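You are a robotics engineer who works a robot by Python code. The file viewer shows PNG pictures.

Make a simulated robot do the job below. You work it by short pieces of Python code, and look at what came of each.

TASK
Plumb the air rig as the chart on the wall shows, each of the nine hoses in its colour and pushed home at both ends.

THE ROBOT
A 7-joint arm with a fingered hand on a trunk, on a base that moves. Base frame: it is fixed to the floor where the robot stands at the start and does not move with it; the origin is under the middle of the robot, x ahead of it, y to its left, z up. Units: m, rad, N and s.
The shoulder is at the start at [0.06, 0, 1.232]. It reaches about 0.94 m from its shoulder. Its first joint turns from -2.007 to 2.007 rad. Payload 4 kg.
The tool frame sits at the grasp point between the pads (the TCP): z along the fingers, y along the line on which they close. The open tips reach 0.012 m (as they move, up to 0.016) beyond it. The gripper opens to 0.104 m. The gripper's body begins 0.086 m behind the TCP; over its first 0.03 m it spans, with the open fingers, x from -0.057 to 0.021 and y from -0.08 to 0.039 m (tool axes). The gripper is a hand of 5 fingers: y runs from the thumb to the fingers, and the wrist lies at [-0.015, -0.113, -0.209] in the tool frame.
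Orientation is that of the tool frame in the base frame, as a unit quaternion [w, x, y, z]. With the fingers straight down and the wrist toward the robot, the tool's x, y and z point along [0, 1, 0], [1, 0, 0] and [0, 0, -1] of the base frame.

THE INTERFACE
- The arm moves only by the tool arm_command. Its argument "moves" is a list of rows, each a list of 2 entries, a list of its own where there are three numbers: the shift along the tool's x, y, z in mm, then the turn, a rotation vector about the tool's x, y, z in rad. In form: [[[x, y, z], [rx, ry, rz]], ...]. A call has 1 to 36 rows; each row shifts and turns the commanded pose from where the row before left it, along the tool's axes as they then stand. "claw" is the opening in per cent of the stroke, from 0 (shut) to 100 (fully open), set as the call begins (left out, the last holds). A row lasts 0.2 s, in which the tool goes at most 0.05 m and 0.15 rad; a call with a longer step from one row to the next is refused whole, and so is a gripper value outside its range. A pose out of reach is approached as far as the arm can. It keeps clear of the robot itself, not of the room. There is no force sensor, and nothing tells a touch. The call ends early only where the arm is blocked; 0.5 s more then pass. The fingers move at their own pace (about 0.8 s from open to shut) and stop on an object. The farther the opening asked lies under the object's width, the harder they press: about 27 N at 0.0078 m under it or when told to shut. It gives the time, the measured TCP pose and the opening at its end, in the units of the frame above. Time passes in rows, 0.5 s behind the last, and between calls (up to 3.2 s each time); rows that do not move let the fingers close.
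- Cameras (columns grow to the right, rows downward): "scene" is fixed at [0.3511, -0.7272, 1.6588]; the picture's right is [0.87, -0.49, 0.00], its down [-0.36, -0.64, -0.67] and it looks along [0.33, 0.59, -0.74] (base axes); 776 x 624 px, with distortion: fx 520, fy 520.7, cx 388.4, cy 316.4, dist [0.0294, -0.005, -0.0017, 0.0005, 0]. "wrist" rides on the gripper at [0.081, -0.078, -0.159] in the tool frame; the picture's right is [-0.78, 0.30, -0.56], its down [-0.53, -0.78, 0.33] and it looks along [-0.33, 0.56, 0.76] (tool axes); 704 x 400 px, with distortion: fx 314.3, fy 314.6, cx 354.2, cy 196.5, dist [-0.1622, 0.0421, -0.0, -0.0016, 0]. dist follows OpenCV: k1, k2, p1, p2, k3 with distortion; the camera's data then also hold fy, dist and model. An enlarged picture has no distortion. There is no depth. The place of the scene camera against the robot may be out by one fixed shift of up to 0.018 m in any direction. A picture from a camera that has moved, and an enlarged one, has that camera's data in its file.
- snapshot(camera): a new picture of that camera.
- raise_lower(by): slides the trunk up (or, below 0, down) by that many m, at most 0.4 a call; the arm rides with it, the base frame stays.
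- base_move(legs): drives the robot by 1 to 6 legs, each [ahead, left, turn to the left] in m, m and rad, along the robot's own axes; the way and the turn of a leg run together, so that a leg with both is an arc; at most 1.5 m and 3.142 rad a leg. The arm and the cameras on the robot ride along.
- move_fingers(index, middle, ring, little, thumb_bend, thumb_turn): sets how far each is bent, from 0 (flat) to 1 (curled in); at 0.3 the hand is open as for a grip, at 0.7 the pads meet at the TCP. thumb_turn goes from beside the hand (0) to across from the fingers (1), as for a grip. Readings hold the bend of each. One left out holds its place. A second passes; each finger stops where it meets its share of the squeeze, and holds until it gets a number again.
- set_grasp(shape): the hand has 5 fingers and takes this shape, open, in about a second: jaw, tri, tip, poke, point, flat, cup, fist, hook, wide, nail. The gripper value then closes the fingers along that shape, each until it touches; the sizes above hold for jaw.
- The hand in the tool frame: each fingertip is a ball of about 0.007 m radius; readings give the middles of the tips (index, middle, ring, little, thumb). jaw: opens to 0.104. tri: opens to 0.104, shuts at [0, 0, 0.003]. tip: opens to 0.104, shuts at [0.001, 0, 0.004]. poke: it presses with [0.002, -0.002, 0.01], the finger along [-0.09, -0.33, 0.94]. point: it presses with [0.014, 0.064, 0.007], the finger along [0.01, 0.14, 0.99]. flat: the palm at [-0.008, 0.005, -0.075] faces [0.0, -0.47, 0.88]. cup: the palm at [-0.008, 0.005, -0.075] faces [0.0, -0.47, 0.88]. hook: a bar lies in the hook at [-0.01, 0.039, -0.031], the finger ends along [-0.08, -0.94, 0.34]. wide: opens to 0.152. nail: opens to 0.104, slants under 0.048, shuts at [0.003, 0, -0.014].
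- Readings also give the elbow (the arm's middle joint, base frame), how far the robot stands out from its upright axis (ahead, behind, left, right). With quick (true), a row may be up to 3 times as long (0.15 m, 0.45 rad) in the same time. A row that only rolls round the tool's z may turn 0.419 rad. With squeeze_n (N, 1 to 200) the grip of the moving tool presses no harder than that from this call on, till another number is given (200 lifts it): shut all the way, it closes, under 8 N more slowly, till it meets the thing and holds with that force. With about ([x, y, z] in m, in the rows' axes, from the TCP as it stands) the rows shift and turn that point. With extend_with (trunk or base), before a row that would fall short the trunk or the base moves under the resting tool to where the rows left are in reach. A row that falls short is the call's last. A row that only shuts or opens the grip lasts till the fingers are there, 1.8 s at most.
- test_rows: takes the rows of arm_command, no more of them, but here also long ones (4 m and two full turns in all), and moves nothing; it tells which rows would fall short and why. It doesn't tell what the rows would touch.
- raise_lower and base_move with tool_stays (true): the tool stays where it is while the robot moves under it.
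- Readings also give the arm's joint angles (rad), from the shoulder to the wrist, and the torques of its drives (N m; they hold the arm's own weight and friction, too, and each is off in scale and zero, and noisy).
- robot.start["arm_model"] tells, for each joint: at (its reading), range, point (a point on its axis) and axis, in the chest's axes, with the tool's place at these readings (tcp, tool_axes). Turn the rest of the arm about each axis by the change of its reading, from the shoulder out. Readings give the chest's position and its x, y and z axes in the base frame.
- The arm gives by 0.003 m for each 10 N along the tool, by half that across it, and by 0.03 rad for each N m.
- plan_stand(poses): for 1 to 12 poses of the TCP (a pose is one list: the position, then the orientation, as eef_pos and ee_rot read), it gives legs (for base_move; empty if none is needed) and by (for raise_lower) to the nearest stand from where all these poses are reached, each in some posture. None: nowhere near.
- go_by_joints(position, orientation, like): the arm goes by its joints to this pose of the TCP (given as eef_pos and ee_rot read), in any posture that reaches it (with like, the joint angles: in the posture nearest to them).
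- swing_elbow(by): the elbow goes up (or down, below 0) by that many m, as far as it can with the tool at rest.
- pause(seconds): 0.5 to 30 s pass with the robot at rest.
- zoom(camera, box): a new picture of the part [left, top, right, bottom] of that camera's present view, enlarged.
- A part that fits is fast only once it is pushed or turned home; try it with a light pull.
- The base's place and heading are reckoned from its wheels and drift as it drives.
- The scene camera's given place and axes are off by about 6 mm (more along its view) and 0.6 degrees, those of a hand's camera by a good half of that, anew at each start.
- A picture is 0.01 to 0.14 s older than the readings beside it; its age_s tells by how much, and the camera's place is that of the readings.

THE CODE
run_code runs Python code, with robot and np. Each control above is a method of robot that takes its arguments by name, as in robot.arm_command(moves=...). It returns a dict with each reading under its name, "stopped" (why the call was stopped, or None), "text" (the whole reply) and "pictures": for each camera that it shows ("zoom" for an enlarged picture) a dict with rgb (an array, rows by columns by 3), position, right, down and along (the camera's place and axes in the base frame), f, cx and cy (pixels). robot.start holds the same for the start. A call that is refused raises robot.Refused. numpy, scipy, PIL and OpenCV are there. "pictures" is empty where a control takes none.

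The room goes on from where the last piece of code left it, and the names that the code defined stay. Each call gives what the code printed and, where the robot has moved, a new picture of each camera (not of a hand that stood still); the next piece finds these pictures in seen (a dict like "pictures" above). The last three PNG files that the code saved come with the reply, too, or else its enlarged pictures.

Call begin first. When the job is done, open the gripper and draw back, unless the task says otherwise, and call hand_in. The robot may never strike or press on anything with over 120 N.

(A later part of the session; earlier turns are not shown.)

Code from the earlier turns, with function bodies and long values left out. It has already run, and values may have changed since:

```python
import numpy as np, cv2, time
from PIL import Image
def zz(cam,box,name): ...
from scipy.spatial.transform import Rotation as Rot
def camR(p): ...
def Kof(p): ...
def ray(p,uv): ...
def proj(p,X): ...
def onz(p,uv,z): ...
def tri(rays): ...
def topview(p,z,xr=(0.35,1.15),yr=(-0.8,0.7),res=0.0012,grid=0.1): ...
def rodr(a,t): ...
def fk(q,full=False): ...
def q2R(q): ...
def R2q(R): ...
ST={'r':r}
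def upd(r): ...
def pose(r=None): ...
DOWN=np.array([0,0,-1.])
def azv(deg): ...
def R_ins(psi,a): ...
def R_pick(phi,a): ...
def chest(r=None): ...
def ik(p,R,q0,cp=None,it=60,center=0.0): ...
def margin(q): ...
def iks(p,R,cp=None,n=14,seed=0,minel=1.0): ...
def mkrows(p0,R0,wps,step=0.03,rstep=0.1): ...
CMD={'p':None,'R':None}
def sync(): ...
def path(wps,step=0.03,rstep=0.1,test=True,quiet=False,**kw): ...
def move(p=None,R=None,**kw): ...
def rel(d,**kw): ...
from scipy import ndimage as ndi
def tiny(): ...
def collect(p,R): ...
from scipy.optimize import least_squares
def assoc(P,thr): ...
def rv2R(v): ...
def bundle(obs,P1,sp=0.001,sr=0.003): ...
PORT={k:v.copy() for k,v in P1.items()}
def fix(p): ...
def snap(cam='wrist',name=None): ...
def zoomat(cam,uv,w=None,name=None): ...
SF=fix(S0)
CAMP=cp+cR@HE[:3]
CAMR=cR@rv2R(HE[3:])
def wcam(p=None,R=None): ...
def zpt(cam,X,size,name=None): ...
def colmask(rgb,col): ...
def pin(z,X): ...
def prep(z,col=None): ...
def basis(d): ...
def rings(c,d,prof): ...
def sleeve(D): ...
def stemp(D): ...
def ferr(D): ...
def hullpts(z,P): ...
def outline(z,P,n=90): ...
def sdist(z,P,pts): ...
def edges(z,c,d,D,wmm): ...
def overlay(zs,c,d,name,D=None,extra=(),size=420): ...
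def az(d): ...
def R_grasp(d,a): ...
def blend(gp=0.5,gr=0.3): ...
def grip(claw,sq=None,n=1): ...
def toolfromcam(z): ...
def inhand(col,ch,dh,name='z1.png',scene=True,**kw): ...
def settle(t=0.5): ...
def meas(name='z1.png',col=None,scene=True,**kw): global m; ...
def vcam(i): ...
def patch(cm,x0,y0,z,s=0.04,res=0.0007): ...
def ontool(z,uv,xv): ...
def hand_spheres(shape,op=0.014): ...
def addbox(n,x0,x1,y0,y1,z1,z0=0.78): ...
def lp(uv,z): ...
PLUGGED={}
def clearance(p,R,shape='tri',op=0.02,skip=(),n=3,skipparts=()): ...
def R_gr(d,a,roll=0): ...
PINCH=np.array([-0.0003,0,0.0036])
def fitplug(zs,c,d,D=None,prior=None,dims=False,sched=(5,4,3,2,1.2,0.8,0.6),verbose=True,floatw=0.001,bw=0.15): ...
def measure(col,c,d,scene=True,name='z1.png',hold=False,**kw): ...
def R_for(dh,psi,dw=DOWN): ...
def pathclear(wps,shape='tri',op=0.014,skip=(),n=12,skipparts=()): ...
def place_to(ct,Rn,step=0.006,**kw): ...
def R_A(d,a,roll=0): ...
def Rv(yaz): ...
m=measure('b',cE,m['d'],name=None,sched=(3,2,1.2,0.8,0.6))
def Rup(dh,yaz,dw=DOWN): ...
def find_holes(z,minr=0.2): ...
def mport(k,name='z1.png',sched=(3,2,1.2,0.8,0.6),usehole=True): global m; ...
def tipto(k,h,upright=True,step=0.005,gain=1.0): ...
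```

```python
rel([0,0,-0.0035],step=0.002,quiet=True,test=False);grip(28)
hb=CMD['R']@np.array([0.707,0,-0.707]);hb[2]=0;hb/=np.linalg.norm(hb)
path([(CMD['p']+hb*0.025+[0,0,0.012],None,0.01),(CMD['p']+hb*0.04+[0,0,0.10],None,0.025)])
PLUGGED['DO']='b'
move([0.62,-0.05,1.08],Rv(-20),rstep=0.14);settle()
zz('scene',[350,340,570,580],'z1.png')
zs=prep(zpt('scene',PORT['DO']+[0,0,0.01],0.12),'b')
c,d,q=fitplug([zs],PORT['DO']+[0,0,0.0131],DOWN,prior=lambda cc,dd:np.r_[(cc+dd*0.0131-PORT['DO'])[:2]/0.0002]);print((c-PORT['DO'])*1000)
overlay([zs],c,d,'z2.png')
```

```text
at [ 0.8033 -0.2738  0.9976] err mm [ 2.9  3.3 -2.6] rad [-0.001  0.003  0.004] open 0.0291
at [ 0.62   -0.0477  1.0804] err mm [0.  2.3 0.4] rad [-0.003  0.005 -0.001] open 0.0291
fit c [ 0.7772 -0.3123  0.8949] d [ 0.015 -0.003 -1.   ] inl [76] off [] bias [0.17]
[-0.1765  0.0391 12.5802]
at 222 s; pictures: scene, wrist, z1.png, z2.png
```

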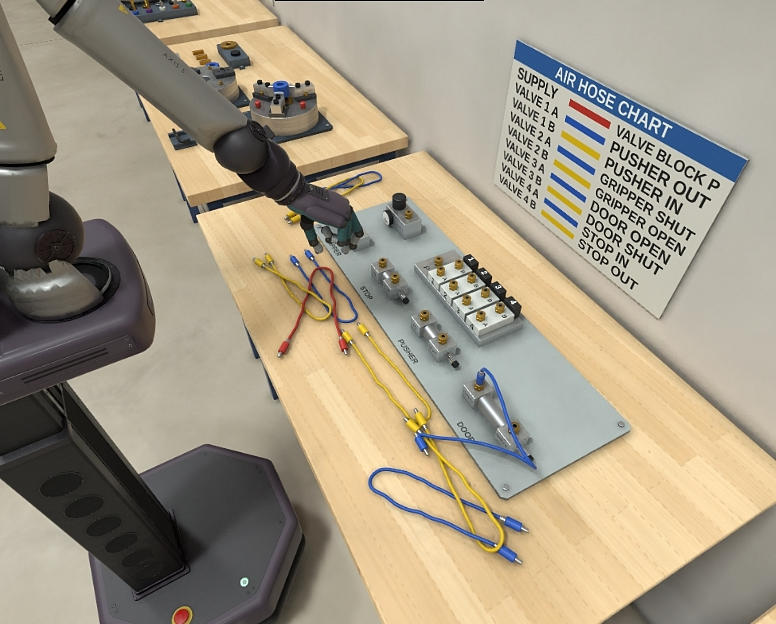

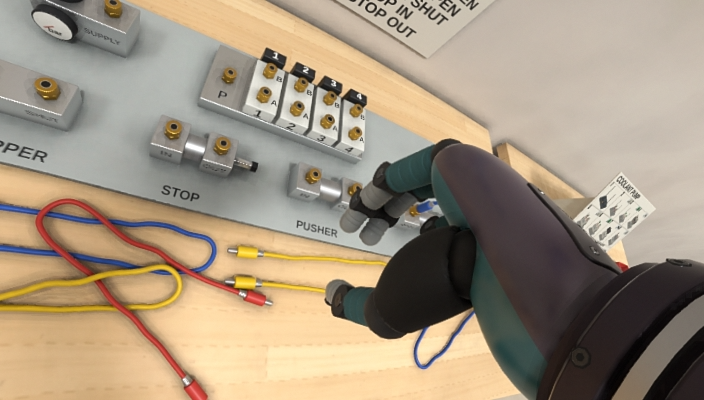

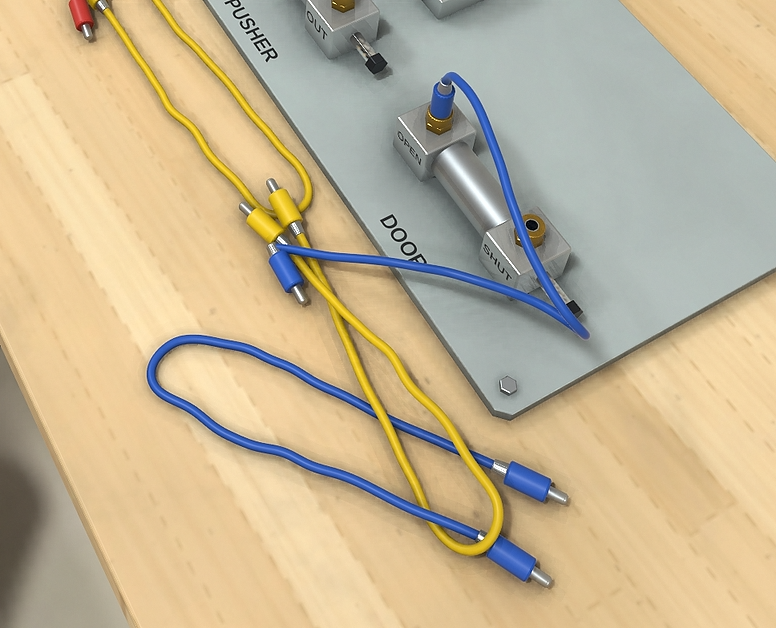

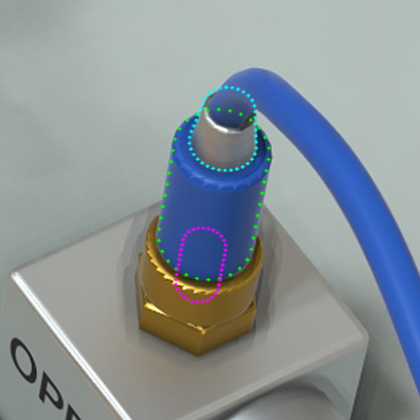

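```python
chA=np.array([0.0008,0.001,0.0055]);dhA=np.array([np.sin(np.radians(40)),0,np.cos(np.radians(40))])
def scan(k,plugged,yazs=range(-120,91,15)):
    old=dict(PLUGGED);PLUGGED.clear();PLUGGED.update({p:1 for p in plugged});out=[]
    for yaz in yazs:
        Ri=Rup(dhA,yaz);p=PORT[k]+[0,0,0.0126]-Ri@chA
        c_=clearance(p,Ri,'tri',0.024,skip=(k,),n=1)[0];out.append('%d:%.0f%s'%(yaz,c_[0],'' if c_[0]>6 else '(%s/%s)'%c_[1:]))
    PLUGGED.clear();PLUGGED.update(old);print(k,plugged,' '.join(out))
scan('4A',['3A']);scan('4B',['3A','4A']);scan('4B',['3A']);scan('4A',['3A','4B']);scan('4A',['3A','3B','4B']);scan('4B',['3A','3B'])
scan('3B',['3A','4A','4B']);scan('2A',['3A','3B']);scan('1B',['1A','2A','2B','P']);scan('1A',['2A','2B','P']);scan('P',['1A','1B','SUP']);scan('SUP',[]);scan('GO',['GS']);scan('GS',[]);scan('GS',['GO']);scan('SI',['SO']);scan('SO',['SI']);scan('PO',[]);scan('PI',['PO']);scan('DS',['DO'])
```

```text
4A ['3A'] -120:18 -105:17 -90:10 -75:5(tdip/3Aplug) -60:-4(tpip/3Ahose) -45:-8(tpip/3Ahose) -30:-1(tpip/3Ahose) -15:7 0:11 15:11 30:6(ipip/3Aplug) 45:-6(ipip/3Ahose) 60:-8(ipip/3Ahose) 75:-7(mpip/3Ahose) 90:4(mdip/3Aplug)
4B ['3A', '4A'] -120:13 -105:15 -90:12 -75:9 -60:7 -45:7 -30:6 -15:6(tpip/3Ahose) 0:4(tpip/3Ahose) 15:1(tdip/4Aplug) 30:-4(tpip/4Ahose) 45:-8(tpip/4Ahose) 60:-1(tpip/4Ahose) 75:6(imcp/3Ahose) 90:2(ipip/3Aplug)
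4B ['3A'] -120:13 -105:15 -90:12 -75:9 -60:7 -45:7 -30:6 -15:6(tpip/3Ahose) 0:4(tpip/3Ahose) 15:7 30:9 45:10 60:6 75:6(imcp/3Ahose) 90:2(ipip/3Aplug)
4A ['3A', '4B'] -120:-1(tpip/4Bhose) -105:11 -90:10 -75:5(tdip/3Aplug) -60:-4(tpip/3Ahose) -45:-8(tpip/3Ahose) -30:-8(imid/4Bplug) -15:-9(mpip/4Bhose) 0:-0(mdip/4Bplug) 15:4(mdip/4Bplug) 30:6(ipip/3Aplug) 45:-6(ipip/3Ahose) 60:-8(ipip/3Ahose) 75:-7(mpip/3Ahose) 90:4(mdip/3Aplug)
4A ['3A', '3B', '4B'] -120:-1(tpip/4Bhose) -105:8 -90:3(tpip/3Bhose) -75:5(tdip/3Aplug) -60:-4(tpip/3Ahose) -45:-8(tpip/3Ahose) -30:-8(imid/4Bplug) -15:-9(mpip/4Bhose) 0:-0(mdip/4Bplug) 15:2(ipip/3Bplug) 30:6(ipip/3Aplug) 45:-6(ipip/3Ahose) 60:-8(ipip/3Ahose) 75:-7(mpip/3Ahose) 90:4(mdip/3Aplug)
4B ['3A', '3B'] -120:13 -105:15 -90:10 -75:5(tdip/3Bplug) -60:-4(tpip/3Bhose) -45:-8(tpip/3Bhose) -30:-1(tpip/3Bhose) -15:6(tpip/3Ahose) 0:4(tpip/3Ahose) 15:7 30:6(ipip/3Bplug) 45:-6(ipip/3Bhose) 60:-8(ipip/3Bhose) 75:-7(mpip/3Bhose) 90:2(ipip/3Aplug)
3B ['3A', '4A', '4B'] -120:-8(ipip/4Bhose) -105:-7(mpip/4Bhose) -90:4(mdip/4Bplug) -75:7 -60:8 -45:7 -30:7 -15:7 0:7 15:1(tdip/3Aplug) 30:-4(tpip/3Ahose) 45:-8(tpip/3Ahose) 60:-1(tpip/3Ahose) 75:8 90:3(tpip/4Ahose)
2A ['3A', '3B'] -120:-8(ipip/3Ahose) -105:-7(mpip/3Ahose) -90:2(ipip/3Bplug) -75:3(ipip/3Bplug) -60:11 -45:8 -30:6 -15:7 0:11 15:18 30:16 45:10 60:8 75:8 90:10
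1B ['1A', '2A', '2B', 'P'] -120:-8(ipip/2Bhose) -105:-7(mpip/2Bhose) -90:4(mdip/2Bplug) -75:7 -60:8 -45:7 -30:7 -15:7 0:7 15:1(tdip/1Aplug) 30:-4(tpip/1Ahose) 45:-8(tpip/1Ahose) 60:-1(tpip/1Ahose) 75:-5(ipip/Phose) 90:2(ipip/Phose)
1A ['2A', '2B', 'P'] -120:-8(ipip/2Ahose) -105:-7(mpip/2Ahose) -90:2(ipip/2Bplug) -75:3(ipip/2Bplug) -60:11 -45:8 -30:6 -15:7 0:11 15:-1(ipip/Phose) 30:-4(ipip/Phose) 45:7 60:14 75:16 90:10
P ['1A', '1B', 'SUP'] -120:-3(ipip/1Bplug) -105:-10(ipip/1Bhose) -90:-8(mpip/1Bplug) -75:-1(mpip/1Bplug) -60:5(idip/valves) -45:12 -30:9 -15:18 0:18 15:18 30:14 45:10 60:7 75:6(ttip/valves) 90:-3(tpip/1Aplug)
SUP [] -120:-3(ttip/knob) -105:-5(ttip/knob) -90:-6(ttip/knob) -75:-5(ttip/knob) -60:-3(ttip/knob) -45:-3(tdip/knob) -30:-3(tdip/knob) -15:-1(tdip/knob) 0:5(tdip/knob) 15:-1(idip/knob) 30:-8(idip/knob) 45:-10(idip/knob) 60:-10(idip/knob) 75:-10(idip/knob) 90:-10(idip/knob)
GO ['GS'] -120:-8(ipip/GShose) -105:-5(mpip/GShose) -90:6(mdip/GSplug) -75:9 -60:16 -45:18 -30:18 -15:18 0:18 15:18 30:18 45:18 60:18 75:18 90:12
GS [] -120:18 -105:18 -90:18 -75:18 -60:18 -45:18 -30:18 -15:18 0:18 15:18 30:18 45:12 60:9 75:10 90:14
GS ['GO'] -120:18 -105:18 -90:12 -75:7 -60:-4(tpip/GOhose) -45:-8(tpip/GOhose) -30:-0(tpip/GOhose) -15:11 0:12 15:10 30:6 45:-6(ipip/GOhose) 60:-8(ipip/GOhose) 75:-5(mpip/GOhose) 90:6(mdip/GOplug)
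SI ['SO'] -120:-5(ipip/SOhose) -105:0(mpip/SOhose) -90:10 -75:15 -60:18 -45:18 -30:18 -15:18 0:18 15:18 30:18 45:18 60:18 75:18 90:18
SO ['SI'] -120:18 -105:18 -90:18 -75:11 -60:-1(tpip/SIhose) -45:-6(tpip/SIhose) -30:2(tpip/SIhose) -15:10 0:13 15:8 30:6(imcp/SIhose) 45:-4(ipip/SIplug) 60:-5(ipip/SIhose) 75:0(mpip/SIhose) 90:10
PO [] -120:18 -105:18 -90:18 -75:18 -60:18 -45:18 -30:18 -15:18 0:18 15:18 30:18 45:18 60:18 75:18 90:18
PI ['PO'] -120:3(ipip/POplug) -105:12 -90:18 -75:18 -60:18 -45:18 -30:18 -15:18 0:18 15:18 30:18 45:18 60:18 75:18 90:18
DS ['DO'] -120:18 -105:18 -90:18 -75:18 -60:18 -45:18 -30:18 -15:18 0:18 15:18 30:18 45:18 60:18 75:18 90:18
at 222 s; pictures: none, as the robot has not moved
```

```python
move([0.64,-0.36,0.98],R_ins(80,15),rstep=0.14);settle()
w=snap()
X=onz(SF,(419,444),0.83);print(X)
zpt('wrist',X+[0.02,0,0],0.2,'z2.png')
m=measure('b',X,azv(-85),name='z1.png')
```

```text
at [ 0.6418 -0.3591  0.9803] err mm [1.8 0.9 0.3] rad [0.002 0.001 0.005] open 0.0291
[ 0.6305 -0.3406  0.83  ]
fit c [ 0.6354 -0.34    0.827 ] d [-0.086 -0.995  0.042] inl [72, 75] off [[0.2, 1.4, 0.2]] bias [-0.   -0.04]
  t=225.3 hand [-23.2  -8.8 151.6] a=107.4 dy=0.085 (ax,y,out) [-22.7  -8.5 148. ] tips [[8.0, 22.1, 4.0], [-8.9, 21.1, 3.9], [0.5, -22.3, 3.6]]
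at 225 s; pictures: scene, wrist, z2.png, z1.png
```

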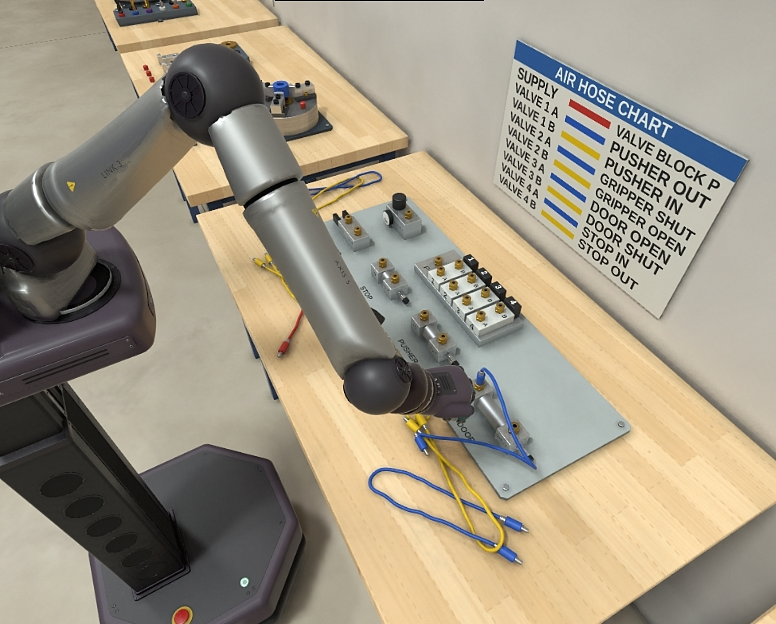

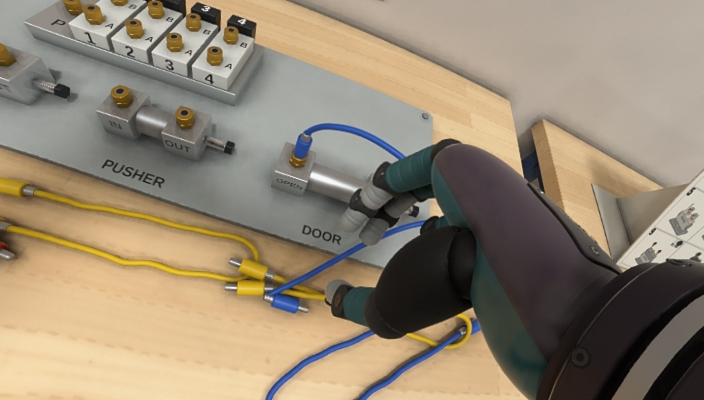

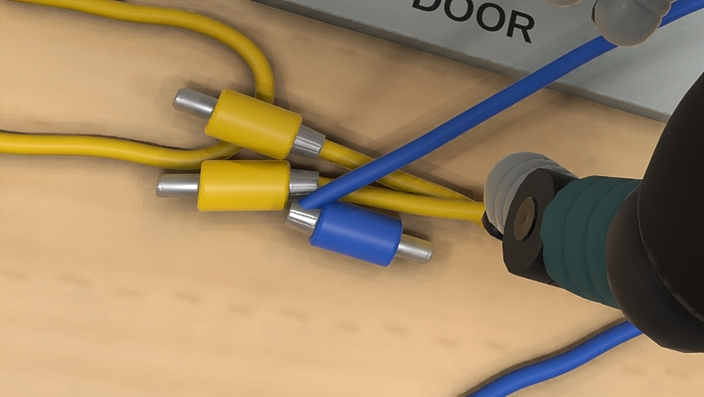

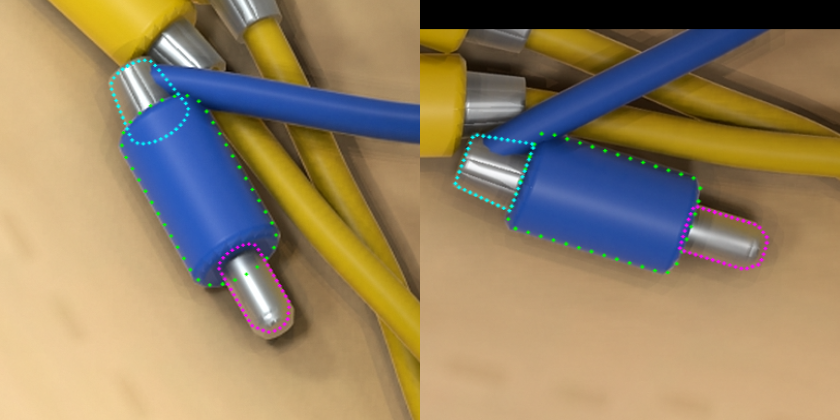

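```python
def hosept(sz,uv,wv,col,zr=(0.822,1.02)):
    M=colmask(sz['rgb'],col)>0;D_=ndi.distance_transform_edt(M)
    u0,v0=int(uv[0]),int(uv[1]);r_=14 if sz['f']>700 else 4
    sub=D_[v0-r_:v0+r_+1,u0-r_:u0+r_+1];yy,xx=np.mgrid[-r_:r_+1,-r_:r_+1];k=np.unravel_index(np.argmax(sub-0.02*(xx**2+yy**2)),sub.shape)
    uv=(u0+xx[k],v0+yy[k]);zs_=np.arange(zr[0],zr[1],0.0005);o,v=ray(sz,uv);X=o+np.outer((zs_-o[2])/v[2],v)
    u=proj(wv,X);Mw=colmask(wv['rgb'],col);val=ndi.map_coordinates(Mw,[u[:,1],u[:,0]],order=1,cval=-1)>0
    lab,n=ndi.label(val);return [np.round(X[lab==i].mean(0),4) for i in range(1,n+1)]
sz=zoomat('scene',(475,430),140,'z1.png');wz=zpt('wrist',[0.66,-0.35,0.84],0.25)
for p_ in [(422,436),(430,437),(440,438),(450,439),(460,440),(470,442),(480,444)]:
    u=proj(sz,onz(SF,p_,0.85));print(p_,hosept(sz,u,wz,'b'))
for p_ in [(488,372),(495,380),(500,395),(503,410)]:
    u=proj(sz,onz(SF,p_,0.85));print(p_,hosept(sz,u,w,'b'))
```

```text
(422, 436) [array([ 0.6358, -0.3361,  0.8495]), array([ 0.6016, -0.3835,  0.9492])]
(430, 437) [array([ 0.6529, -0.3417,  0.8395])]
(440, 438) [array([ 0.6638, -0.3558,  0.8462])]
(450, 439) [array([ 0.675 , -0.3692,  0.8542])]
(460, 440) [array([ 0.6863, -0.3826,  0.861 ])]
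(470, 442) [array([ 0.6982, -0.3961,  0.865 ])]
(480, 444) []
Traceback (most recent call last):
  File "code51", line 13, in <module>
    u=proj(sz,onz(SF,p_,0.85));print(p_,hosept(sz,u,w,'b'))
                                        ~~~~~~^^^^^^^^^^^^
  File "code51", line 5, in hosept
    sub=D_[v0-r_:v0+r_+1,u0-r_:u0+r_+1];yy,xx=np.mgrid[-r_:r_+1,-r_:r_+1];k=np.unravel_index(np.argmax(sub-0.02*(xx**2+yy**2)),sub.shape)
                                                                                                       ~~~^~~~~~~~~~~~~~~~~~~
ValueError: operands could not be broadcast together with shapes (0,29) (29,29)
at 225 s; pictures: z1.png
```

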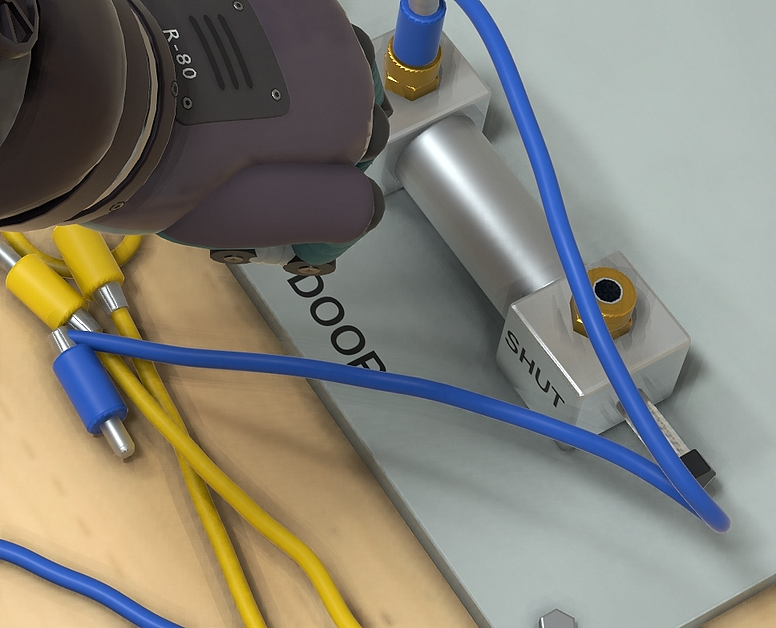

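```python
hp=np.array([0.6670,-0.3596,0.8485]);hd=np.array([0.58,-0.70,0.36]);hd/=np.linalg.norm(hd)
Rg=R_grasp(hd,90);print(az(Rg[:,1]))
pg=hp-Rg@np.array([0,0,0.002])
wps=[(pg-Rg[:,2]*0.05,Rg),(pg,Rg,0.012)]
print(pathclear(wps,op=0.02))
path(wps,claw=18,rstep=0.14);settle()
zpt('wrist',hp,0.12,'z1.png')
r=grip(0,sq=10);print(r['opening'],r['fingertips'])
rel([0,0,0.07],step=0.015);settle(1)
pm,Rm=pose();zpt('wrist',pm+[-0.015,0.02,-0.02],0.16,'z2.png');zpt('scene',pm+[-0.015,0.02,-0.02],0.16,'z3.png');
```

```text
39.64417495714481
[(61.2, 'itip', 'table', 1.0), (14.7, 'itip', 'table', 1.0)]
at [ 0.6653 -0.3579  0.8496] err mm [-1.2  1.1 -0.8] rad [-0.005  0.002  0.004] open 0.0189
0.0 [[0.0096, 0.0016, 0.004], [-0.0072, 0.0059, 0.0069], [-0.0255, -0.007, -0.0566], [-0.0361, -0.0079, -0.0629], [0.0002, -0.0128, 0.0046]]
at [ 0.6668 -0.358   0.9208] err mm [0.3 1.  0.4] rad [-0.007  0.002  0.002] open 0.0
at 234 s; pictures: scene, wrist, z1.png, z2.png, z3.png
```

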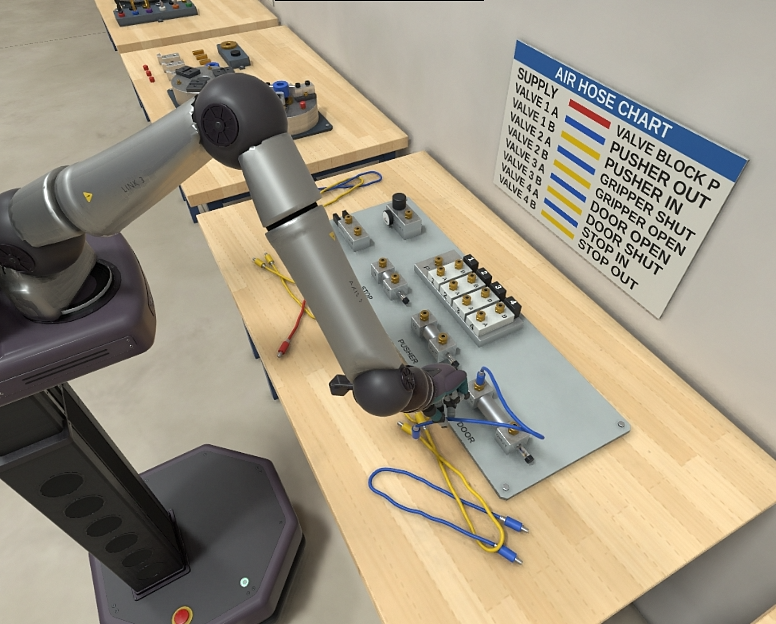

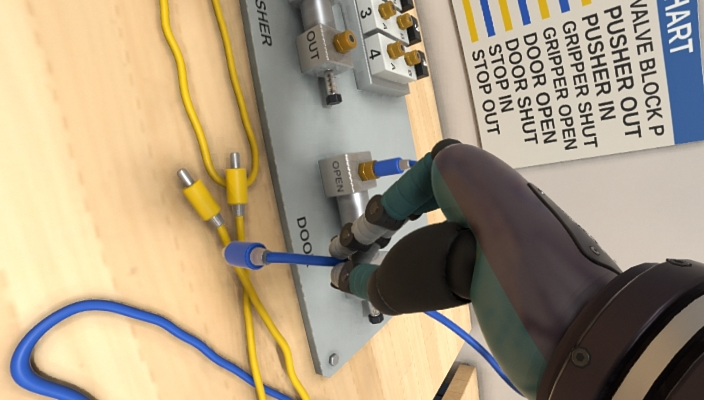

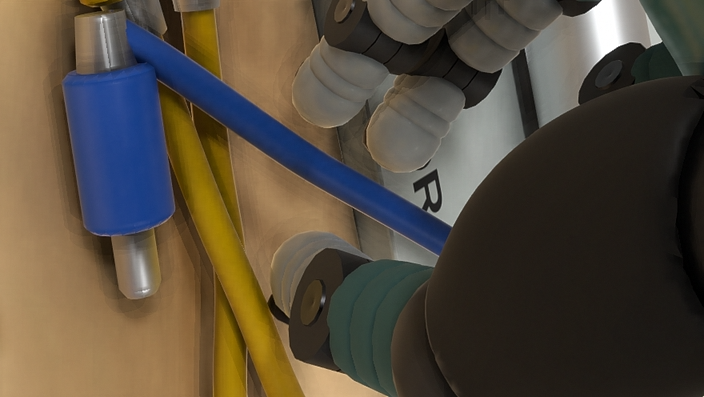

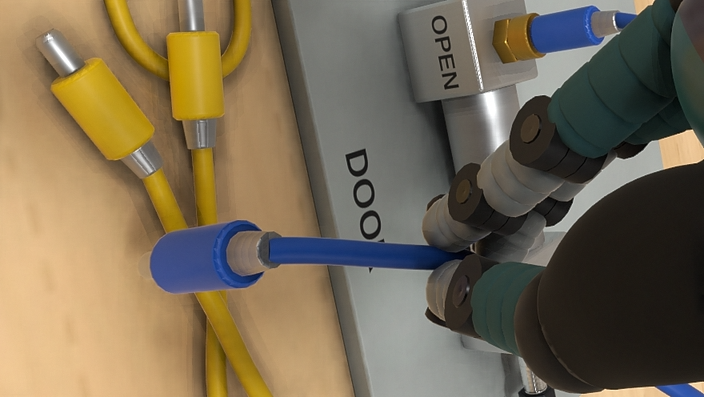

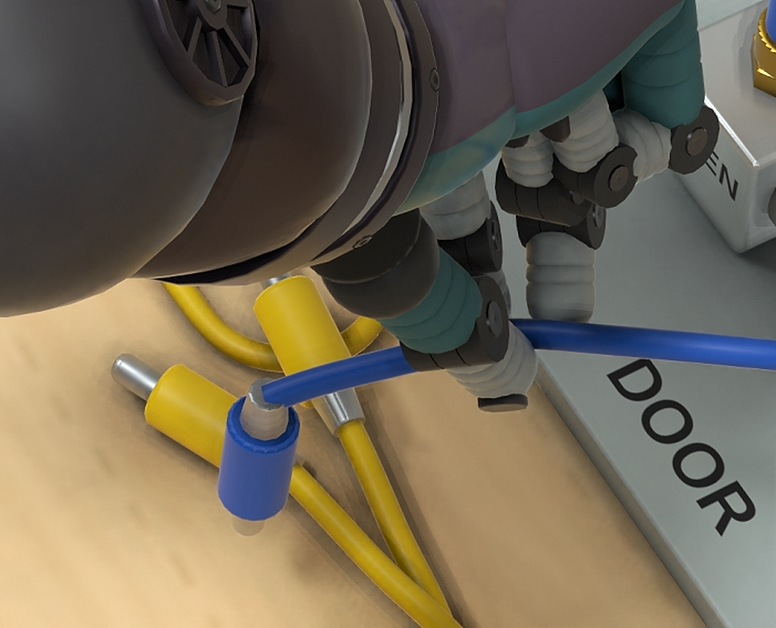

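```python
w=snap();X,e=tri([ray(SF,(416,432)),ray(w,(240,255))]);print(X,e)
m=measure('b',X,DOWN,name='z1.png')
settle(1)
m=measure('b',m['c'],m['d'],name=None)
```

```text
[ 0.622  -0.3401  0.8759] [0.0010988915604113654, 0.001098891560411384]
fit c [ 0.6209 -0.341   0.8777] d [-0.026 -0.001 -1.   ] inl [42, 40] off [[-0.2, 0.5, -0.4]] bias [ 0.01 -0.06]
  t=233.5 hand [ 54.6 -24.1  24.1] a=-22.8 dy=-0.018 (ax,y,out) [ 38.9 -19.5  42.4] tips [[8.9, 1.3, 4.2], [-7.2, 5.9, 6.9], [0.2, -12.8, 4.6]]
fit c [ 0.621  -0.341   0.8778] d [-0.02  -0.004 -1.   ] inl [43, 48] off [[-0.2, 0.5, -0.3]] bias [ 0.03 -0.04]
  t=238.7 hand [ 54.4 -24.1  24.1] a=-22.5 dy=-0.015 (ax,y,out) [ 38.5 -19.5  42.5] tips [[8.9, 1.3, 4.2], [-7.2, 5.9, 6.9], [0.2, -12.8, 4.6]]
at 239 s; pictures: scene, wrist, z1.png
```

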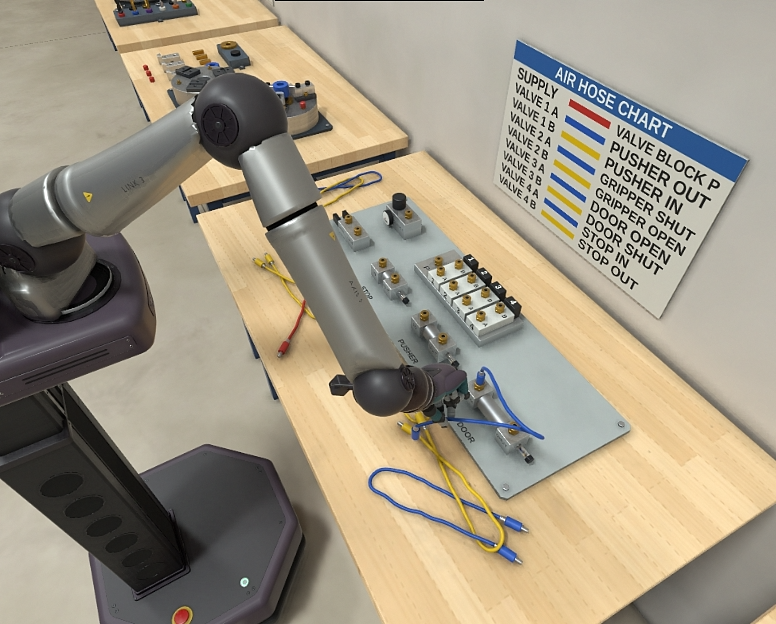

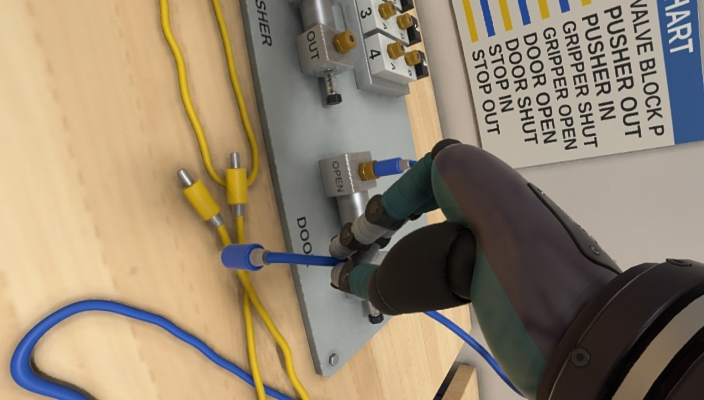

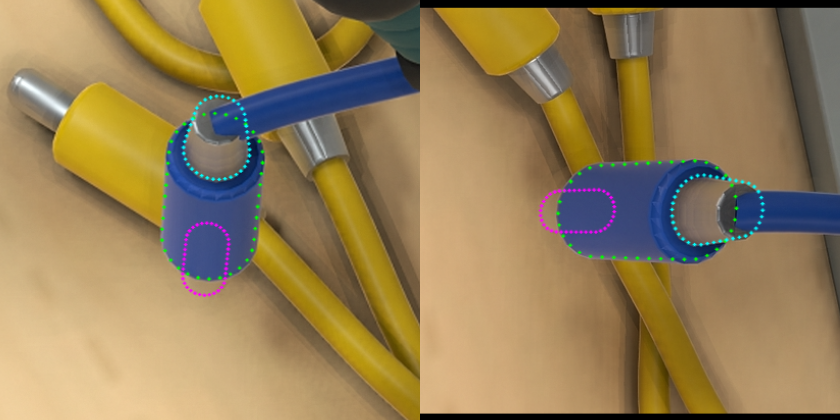

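```python
Rc=CMD['R'].copy();R1=rv2R([0,0,np.radians(-25)])@Rc
wps=[([0.68,-0.35,1.00],None),([0.80,-0.34,1.01],R1),([0.90,-0.32,0.98],R1)]
print(pathclear(wps))
path(wps,step=0.02);settle(1)
print(ST['r']['joint angles'])
zz('scene',[420,280,660,500],'z1.png');
```

```text
[(71.0, 'mpip', 'DOhose', 0.08), (62.8, 'itip', 'DOhose', 0.67), (69.3, 'ttip', 'DOhose', 0.17)]
at [ 0.9012 -0.3174  0.9785] err mm [ 1.2  2.6 -1.5] rad [-0.002 -0.     0.003] open 0.0
[0.204, 1.272, -0.644, 0.939, -1.723, -0.583, 1.477]
at 244 s; pictures: scene, wrist, z1.png
```

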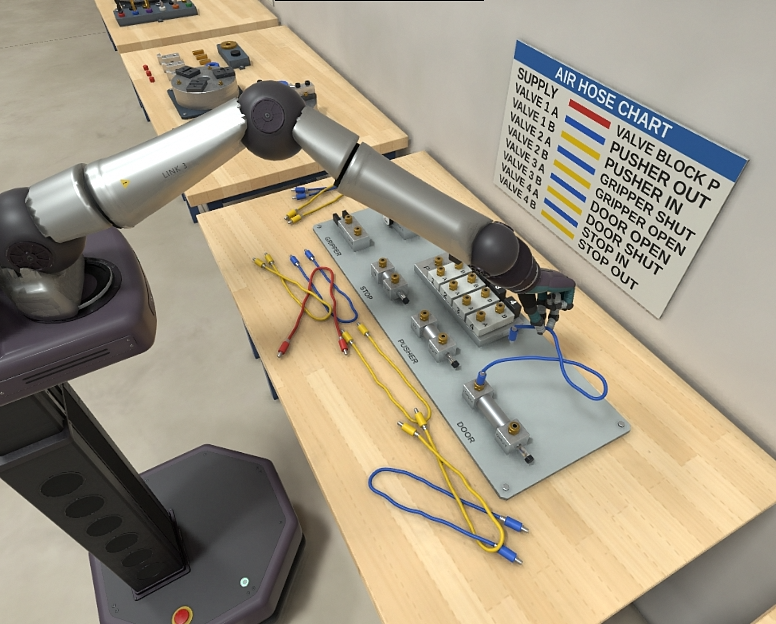

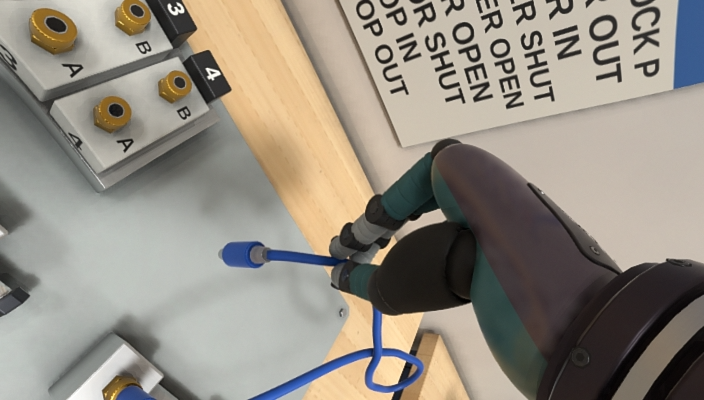

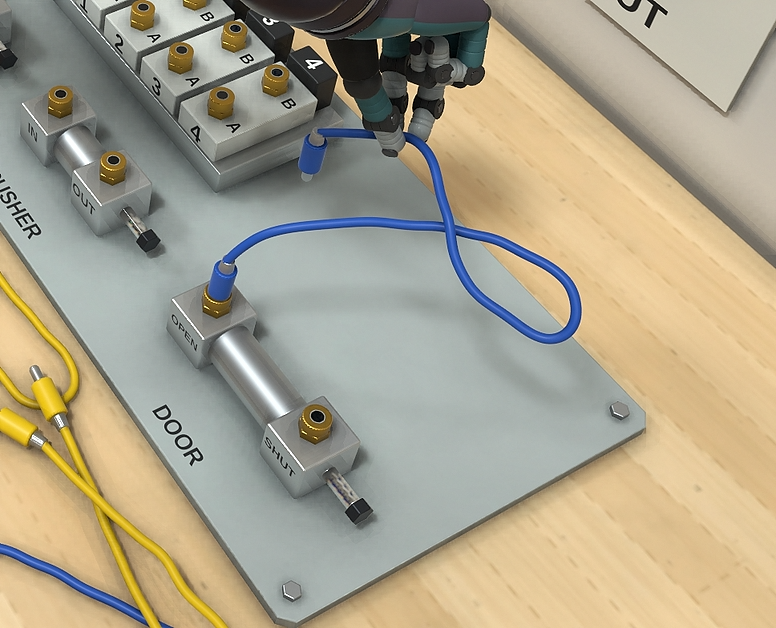

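```python
path([([0.895,-0.315,0.897],None,0.015),([0.90,-0.335,0.885],None,0.008),([0.902,-0.345,0.872],None,0.008)])
r=grip(25);rel([0,0,0.09],step=0.02)
move([0.66,-0.30,1.0],R_ins(70,15),rstep=0.14);settle()
zz('scene',[380,280,640,500],'z1.png');
```

```text
at [ 0.904  -0.3444  0.8722] err mm [2.  0.6 0.2] rad [ 0.    -0.001  0.002] open 0.0
at [ 0.9036 -0.3402  0.9626] err mm [1.6 4.8 0.6] rad [ 0.    -0.001  0.002] open 0.0242
at [ 0.6616 -0.3015  0.997 ] err mm [ 1.6 -1.5 -3. ] rad [-0.001  0.001  0.004] open 0.0242
at 253 s; pictures: scene, wrist, z1.png
```

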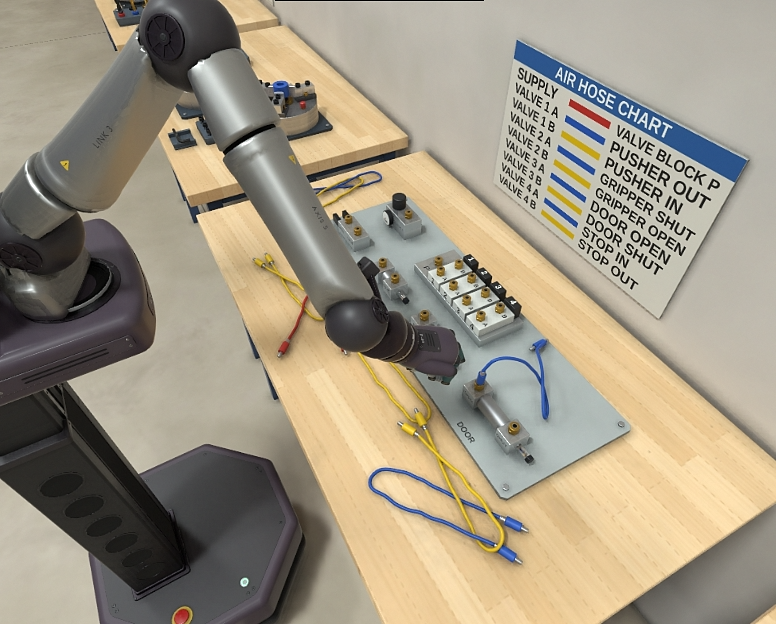

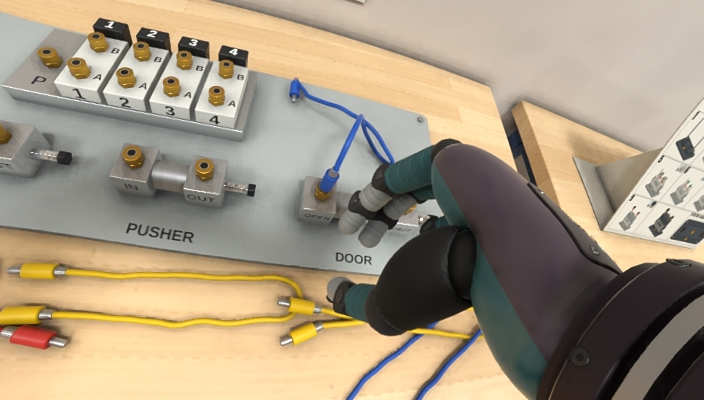

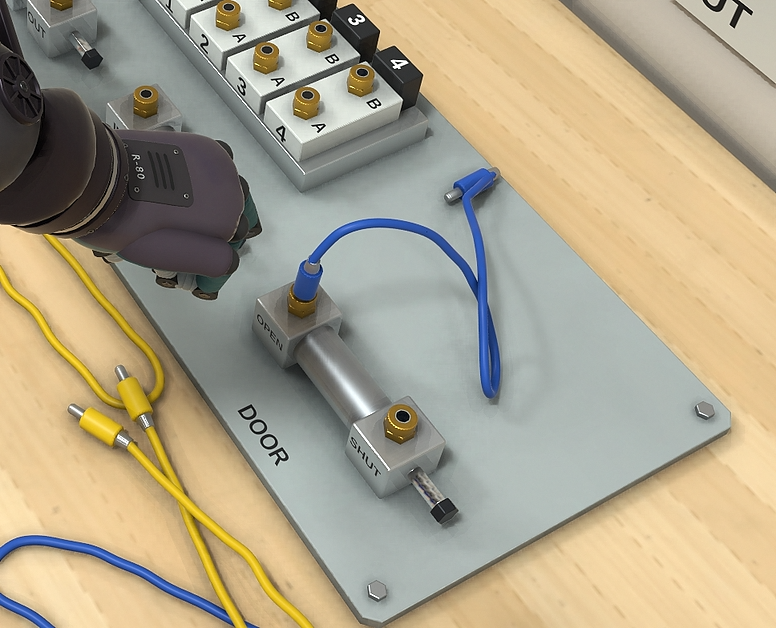

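```python
move([0.665,-0.36,0.93],R_ins(75,15),rstep=0.14);settle()
zpt('wrist',[0.645,-0.315,0.829],0.11,'z1.png')
zpt('scene',[0.645,-0.315,0.829],0.13,'z2.png')
zpt('scene',[0.665,-0.55,0.829],0.13,'z3.png');
```

```text
at [ 0.6649 -0.3611  0.9284] err mm [-0.1 -1.1 -1.6] rad [ 0.001  0.005 -0.002] open 0.0242
at 255 s; pictures: scene, wrist, z1.png, z2.png, z3.png
```

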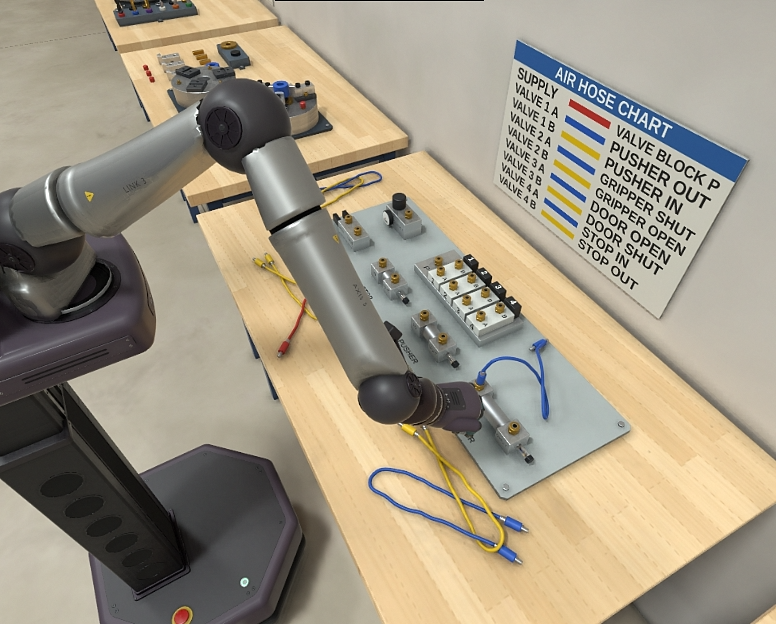

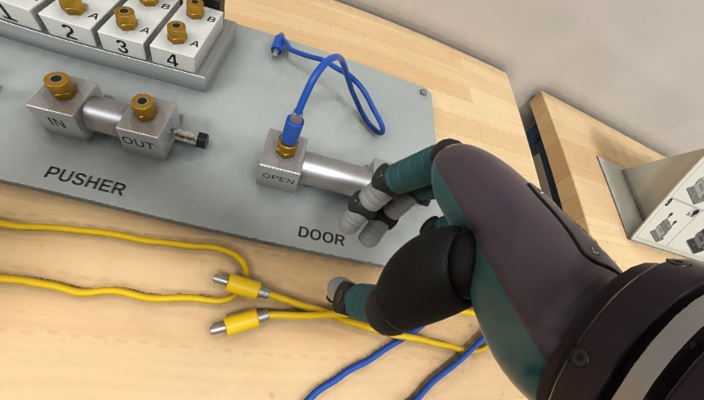

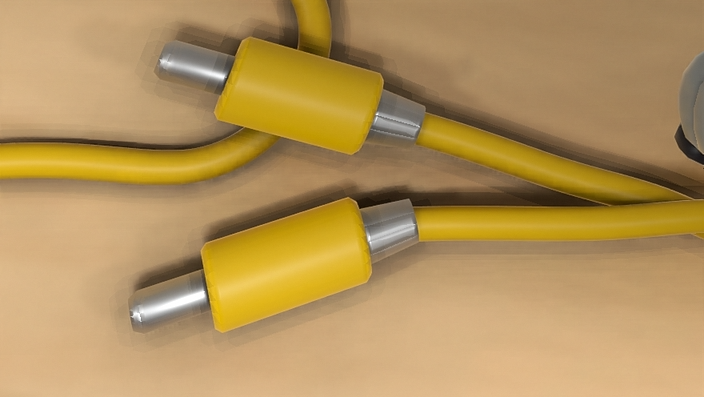

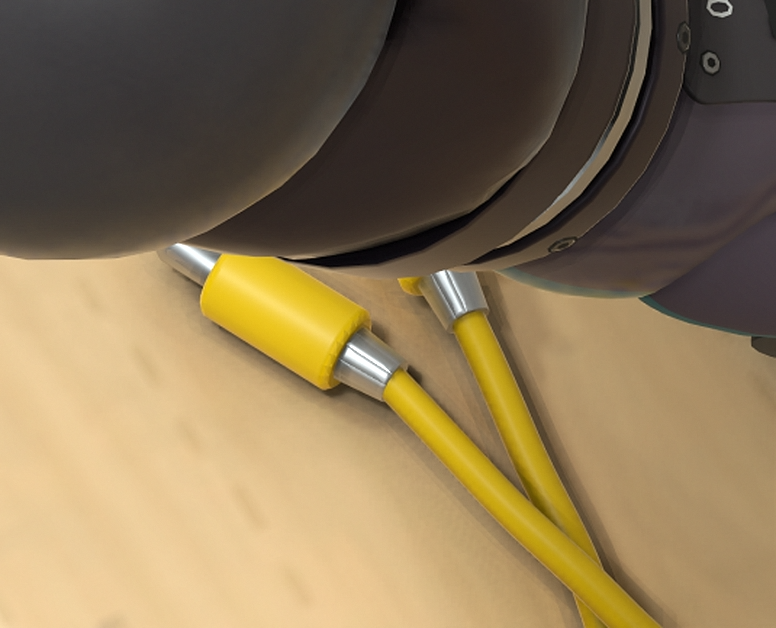

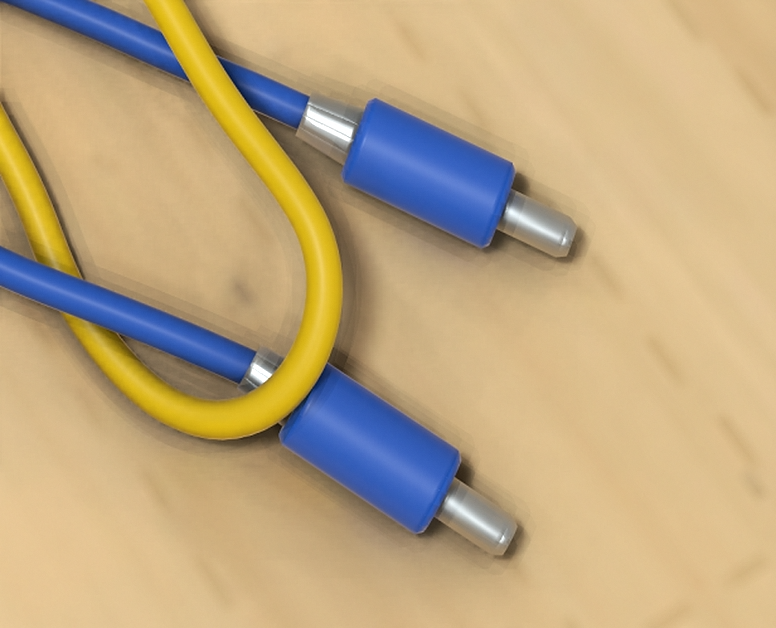

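```python
COL='y'
zw=prep(zpt('wrist',[0.645,-0.315,0.829],0.11),'y')
Image.fromarray(((zw['_m']+1)*127).astype(np.uint8)).save('z2.png')
move([0.66,-0.22,0.97],R_ins(75,0),rstep=0.14);settle()
X2=onz(SF,(419,417),0.833);X1=onz(SF,(409,429),0.829);print(X1,X2)
zs=prep(zpt('scene',X2,0.12),'y')
c2,d2,q=fitplug([zs,zw],X2,azv(88));overlay([zs,zw],c2,d2,'z1.png')
c1,d1,q=fitplug([zs,zw],X1,azv(120))
```

```text
at [ 0.6598 -0.2187  0.9697] err mm [-0.2  1.3 -0.3] rad [-0.006  0.005 -0.004] open 0.0242
[ 0.6311 -0.3051  0.829 ] [ 0.659  -0.2947  0.833 ]
fit c [ 0.6605 -0.2984  0.8273] d [0.119 0.989 0.089] inl [57, 66] off [[0.7, 2.1, 0.2]] bias [0.22 0.21]
fit c [ 0.6328 -0.303   0.8233] d [-0.414  0.91   0.003] inl [76, 88] off [[0.8, 1.6, 0.4]] bias [0.24 0.27]
at 257 s; pictures: scene, wrist, z2.png, z1.png
```

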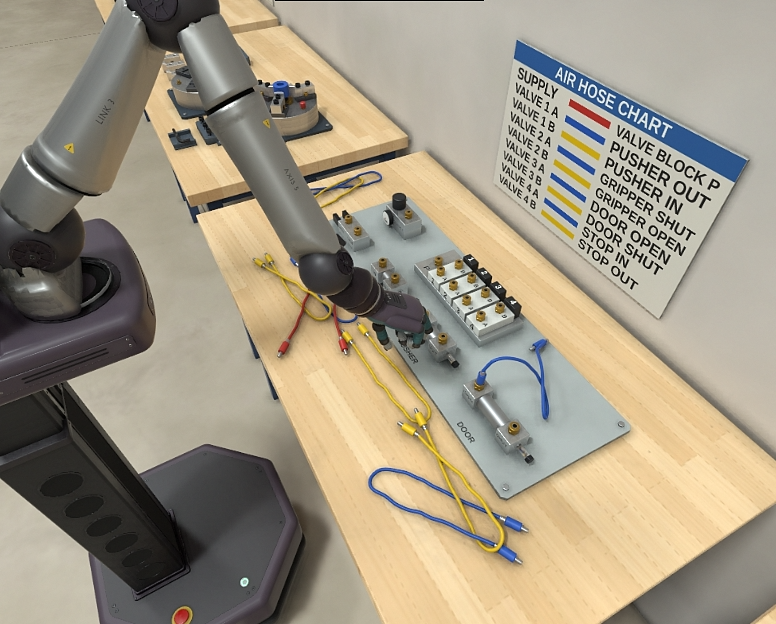

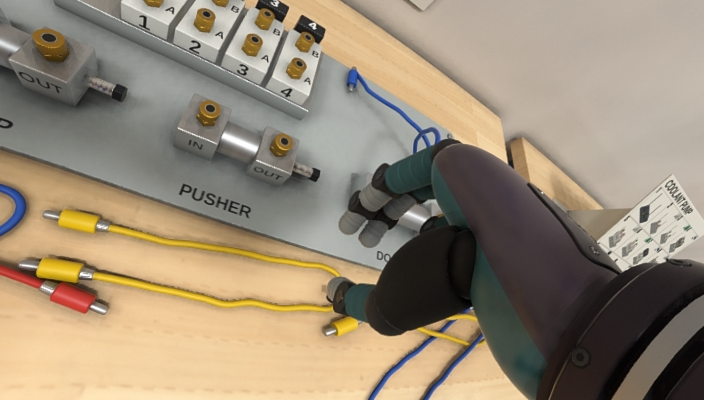

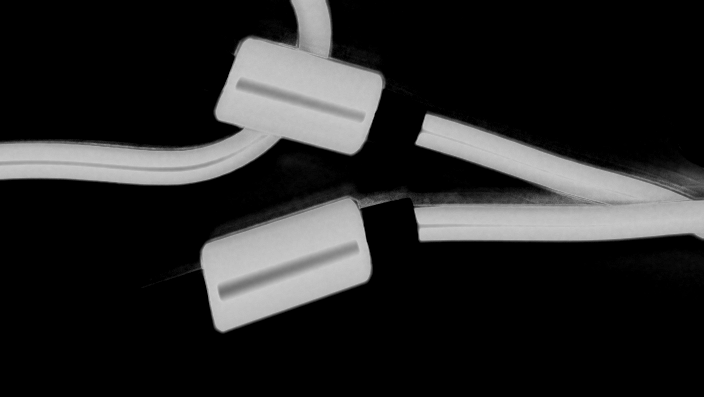

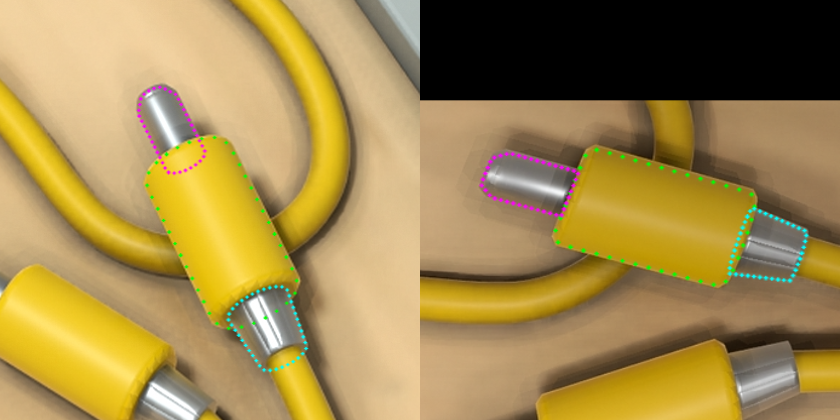

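```python
def port_obs(w,tol=0.008,zoomed=True,nmax=3):
    vis=[]
    for k,X in PORT.items():
        if k in PLUGGED: continue
        Xc=(X-w['position'])@camR(w)
        if Xc[2]<0.06 or abs(Xc[0]/Xc[2])>1.2 or abs(Xc[1]/Xc[2])>0.68: continue
        uv=proj(w,X)
        if 12<uv[0]<692 and 12<uv[1]<388 and not (uv[0]>385 and uv[1]>160): vis.append((k,uv))
    obs={};nz=0
    while vis and nz<nmax:
        best=max(vis,key=lambda a:sum(abs(b[1][0]-a[1][0])<95 and abs(b[1][1]-a[1][1])<50 for b in vis))
        grp=[b for b in vis if abs(b[1][0]-best[1][0])<95 and abs(b[1][1]-best[1][1])<50]
        cc=(np.min([g[1] for g in grp],0)+np.max([g[1] for g in grp],0))/2
        z=zoomat('wrist',cc,w=240);nz+=1;prep(z);hs=find_holes(z)
        for k,_ in grp:
            uv=pin(z,PORT[k]);ppm=z['f']/((PORT[k]-z['position'])@z['_R'][:,2])
            h=[h for h in hs if np.linalg.norm(h[0]-uv)<tol*ppm and 0.007<h[1]/ppm<0.015]
            if h: obs[k]=np.array([(h[0][0][0]-z['cx'])/z['f'],(h[0][0][1]-z['cy'])/z['f']])
        vis=[b for b in vis if b[0] not in [g[0] for g in grp]]
    return obs
def pnp(w,obs,sp=0.002,sr=0.004):
    R=camR(w);p=w['position']
    def res(x):
        Rn=rv2R(x[3:])@R;out=[]
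        for k,n in obs.items():
            Xc=(PORT[k]-p-x[:3])@Rn;out+=list((Xc[:2]/Xc[2]-n)/0.0004)
        return np.r_[out,x[:3]/sp,x[3:]/sr]
    s=least_squares(res,np.zeros(6),x_scale=0.001,loss='soft_l1');return s.x,np.abs(s.fun[:-6]).max() if obs else 0
w=snap();ob=port_obs(w);print(list(ob));print(pnp(w,ob))
print(w['position']-(CMD['p']+CMD['R']@CAMP),w['position']-wcam()['position'],Rot.from_matrix(camR(w)@(CMD['R']@CAMR).T).as_rotvec())
X=onz(SF,(409,429),0.829);zw1=prep(zpt('wrist',X,0.11),'y');tiny()
print(ST['r']['robot x, y, heading'],ST['r']['chest position'])
```

```text
['2A', '3A', '3B', '4A', '4B', 'PI', 'SO', 'PO']
(array([-0.0007, -0.0001,  0.0003, -0.0001, -0.0011, -0.0002]), np.float64(0.19524790386797608))
[ 0.0017  0.0026 -0.0006] [ 0.0007  0.0005 -0.0002] [-0.0038  0.0044 -0.0015]
[0.1578, 0.0022, 0.003] [0.1609, 0.001, 1.2322]
at 257 s; pictures: none.png
```

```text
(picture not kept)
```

```python
ZFLAT=0.8285
def zprior(z,s=0.0007): return lambda cc,dd:[(cc[2]-z)/s]
def R_flat(d,roll=3):
    # stem toward tool +x; roll>0 lowers the finger side
    return R_A(d,90,roll)
zs=prep(zpt('scene',X2,0.12),'y')
c2,d2,q=fitplug([zs,zw],c2,d2,prior=zprior(0.8325),bw=0.3,floatw=0.003)
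Rg=R_flat(d2);print(Rg[:,1],Rg[:,0])
pg=c2-d2*0.002-Rg@PINCH
wps=[(pg+[0,0,0.06],Rg),(pg+[0,0,0.018],Rg,0.012)];print(pathclear(wps))
path(wps,claw=17,rstep=0.14);settle()
m=measure('y',c2,d2,prior=zprior(0.8325),bw=0.3)
```

```text
fit c [ 0.6589 -0.3006  0.8315] d [0.118 0.989 0.089] inl [56, 66] off [[-0.7, -0.1, 3.8]] bias [0.2  0.23]
[ 0.9921 -0.114  -0.0521] [0.1183 0.989  0.0888]
[(58.7, 'ipip', 'DOplug', 1.0), (18.5, 'mtip', 'table', 1.0)]
at [ 0.6599 -0.3016  0.8535] err mm [1.  1.  0.5] rad [-0.007  0.004 -0.002] open 0.018
fit c [ 0.6587 -0.3016  0.8319] d [ 0.189  0.972 -0.142] inl [39, 39] off [[-0.1, -0.5, 0.3]] bias [0.16 0.21]
  t=259.6 hand [-1.7 -0.1 21. ] a=-77.2 dy=0.081 (ax,y,out) [  2.4   0.1 -17.6] tips [[8.9, 15.6, 3.5], [-9.0, 16.4, 3.1], [-0.3, -16.5, 3.5]]
at 260 s; pictures: scene, wrist, z1.png
```

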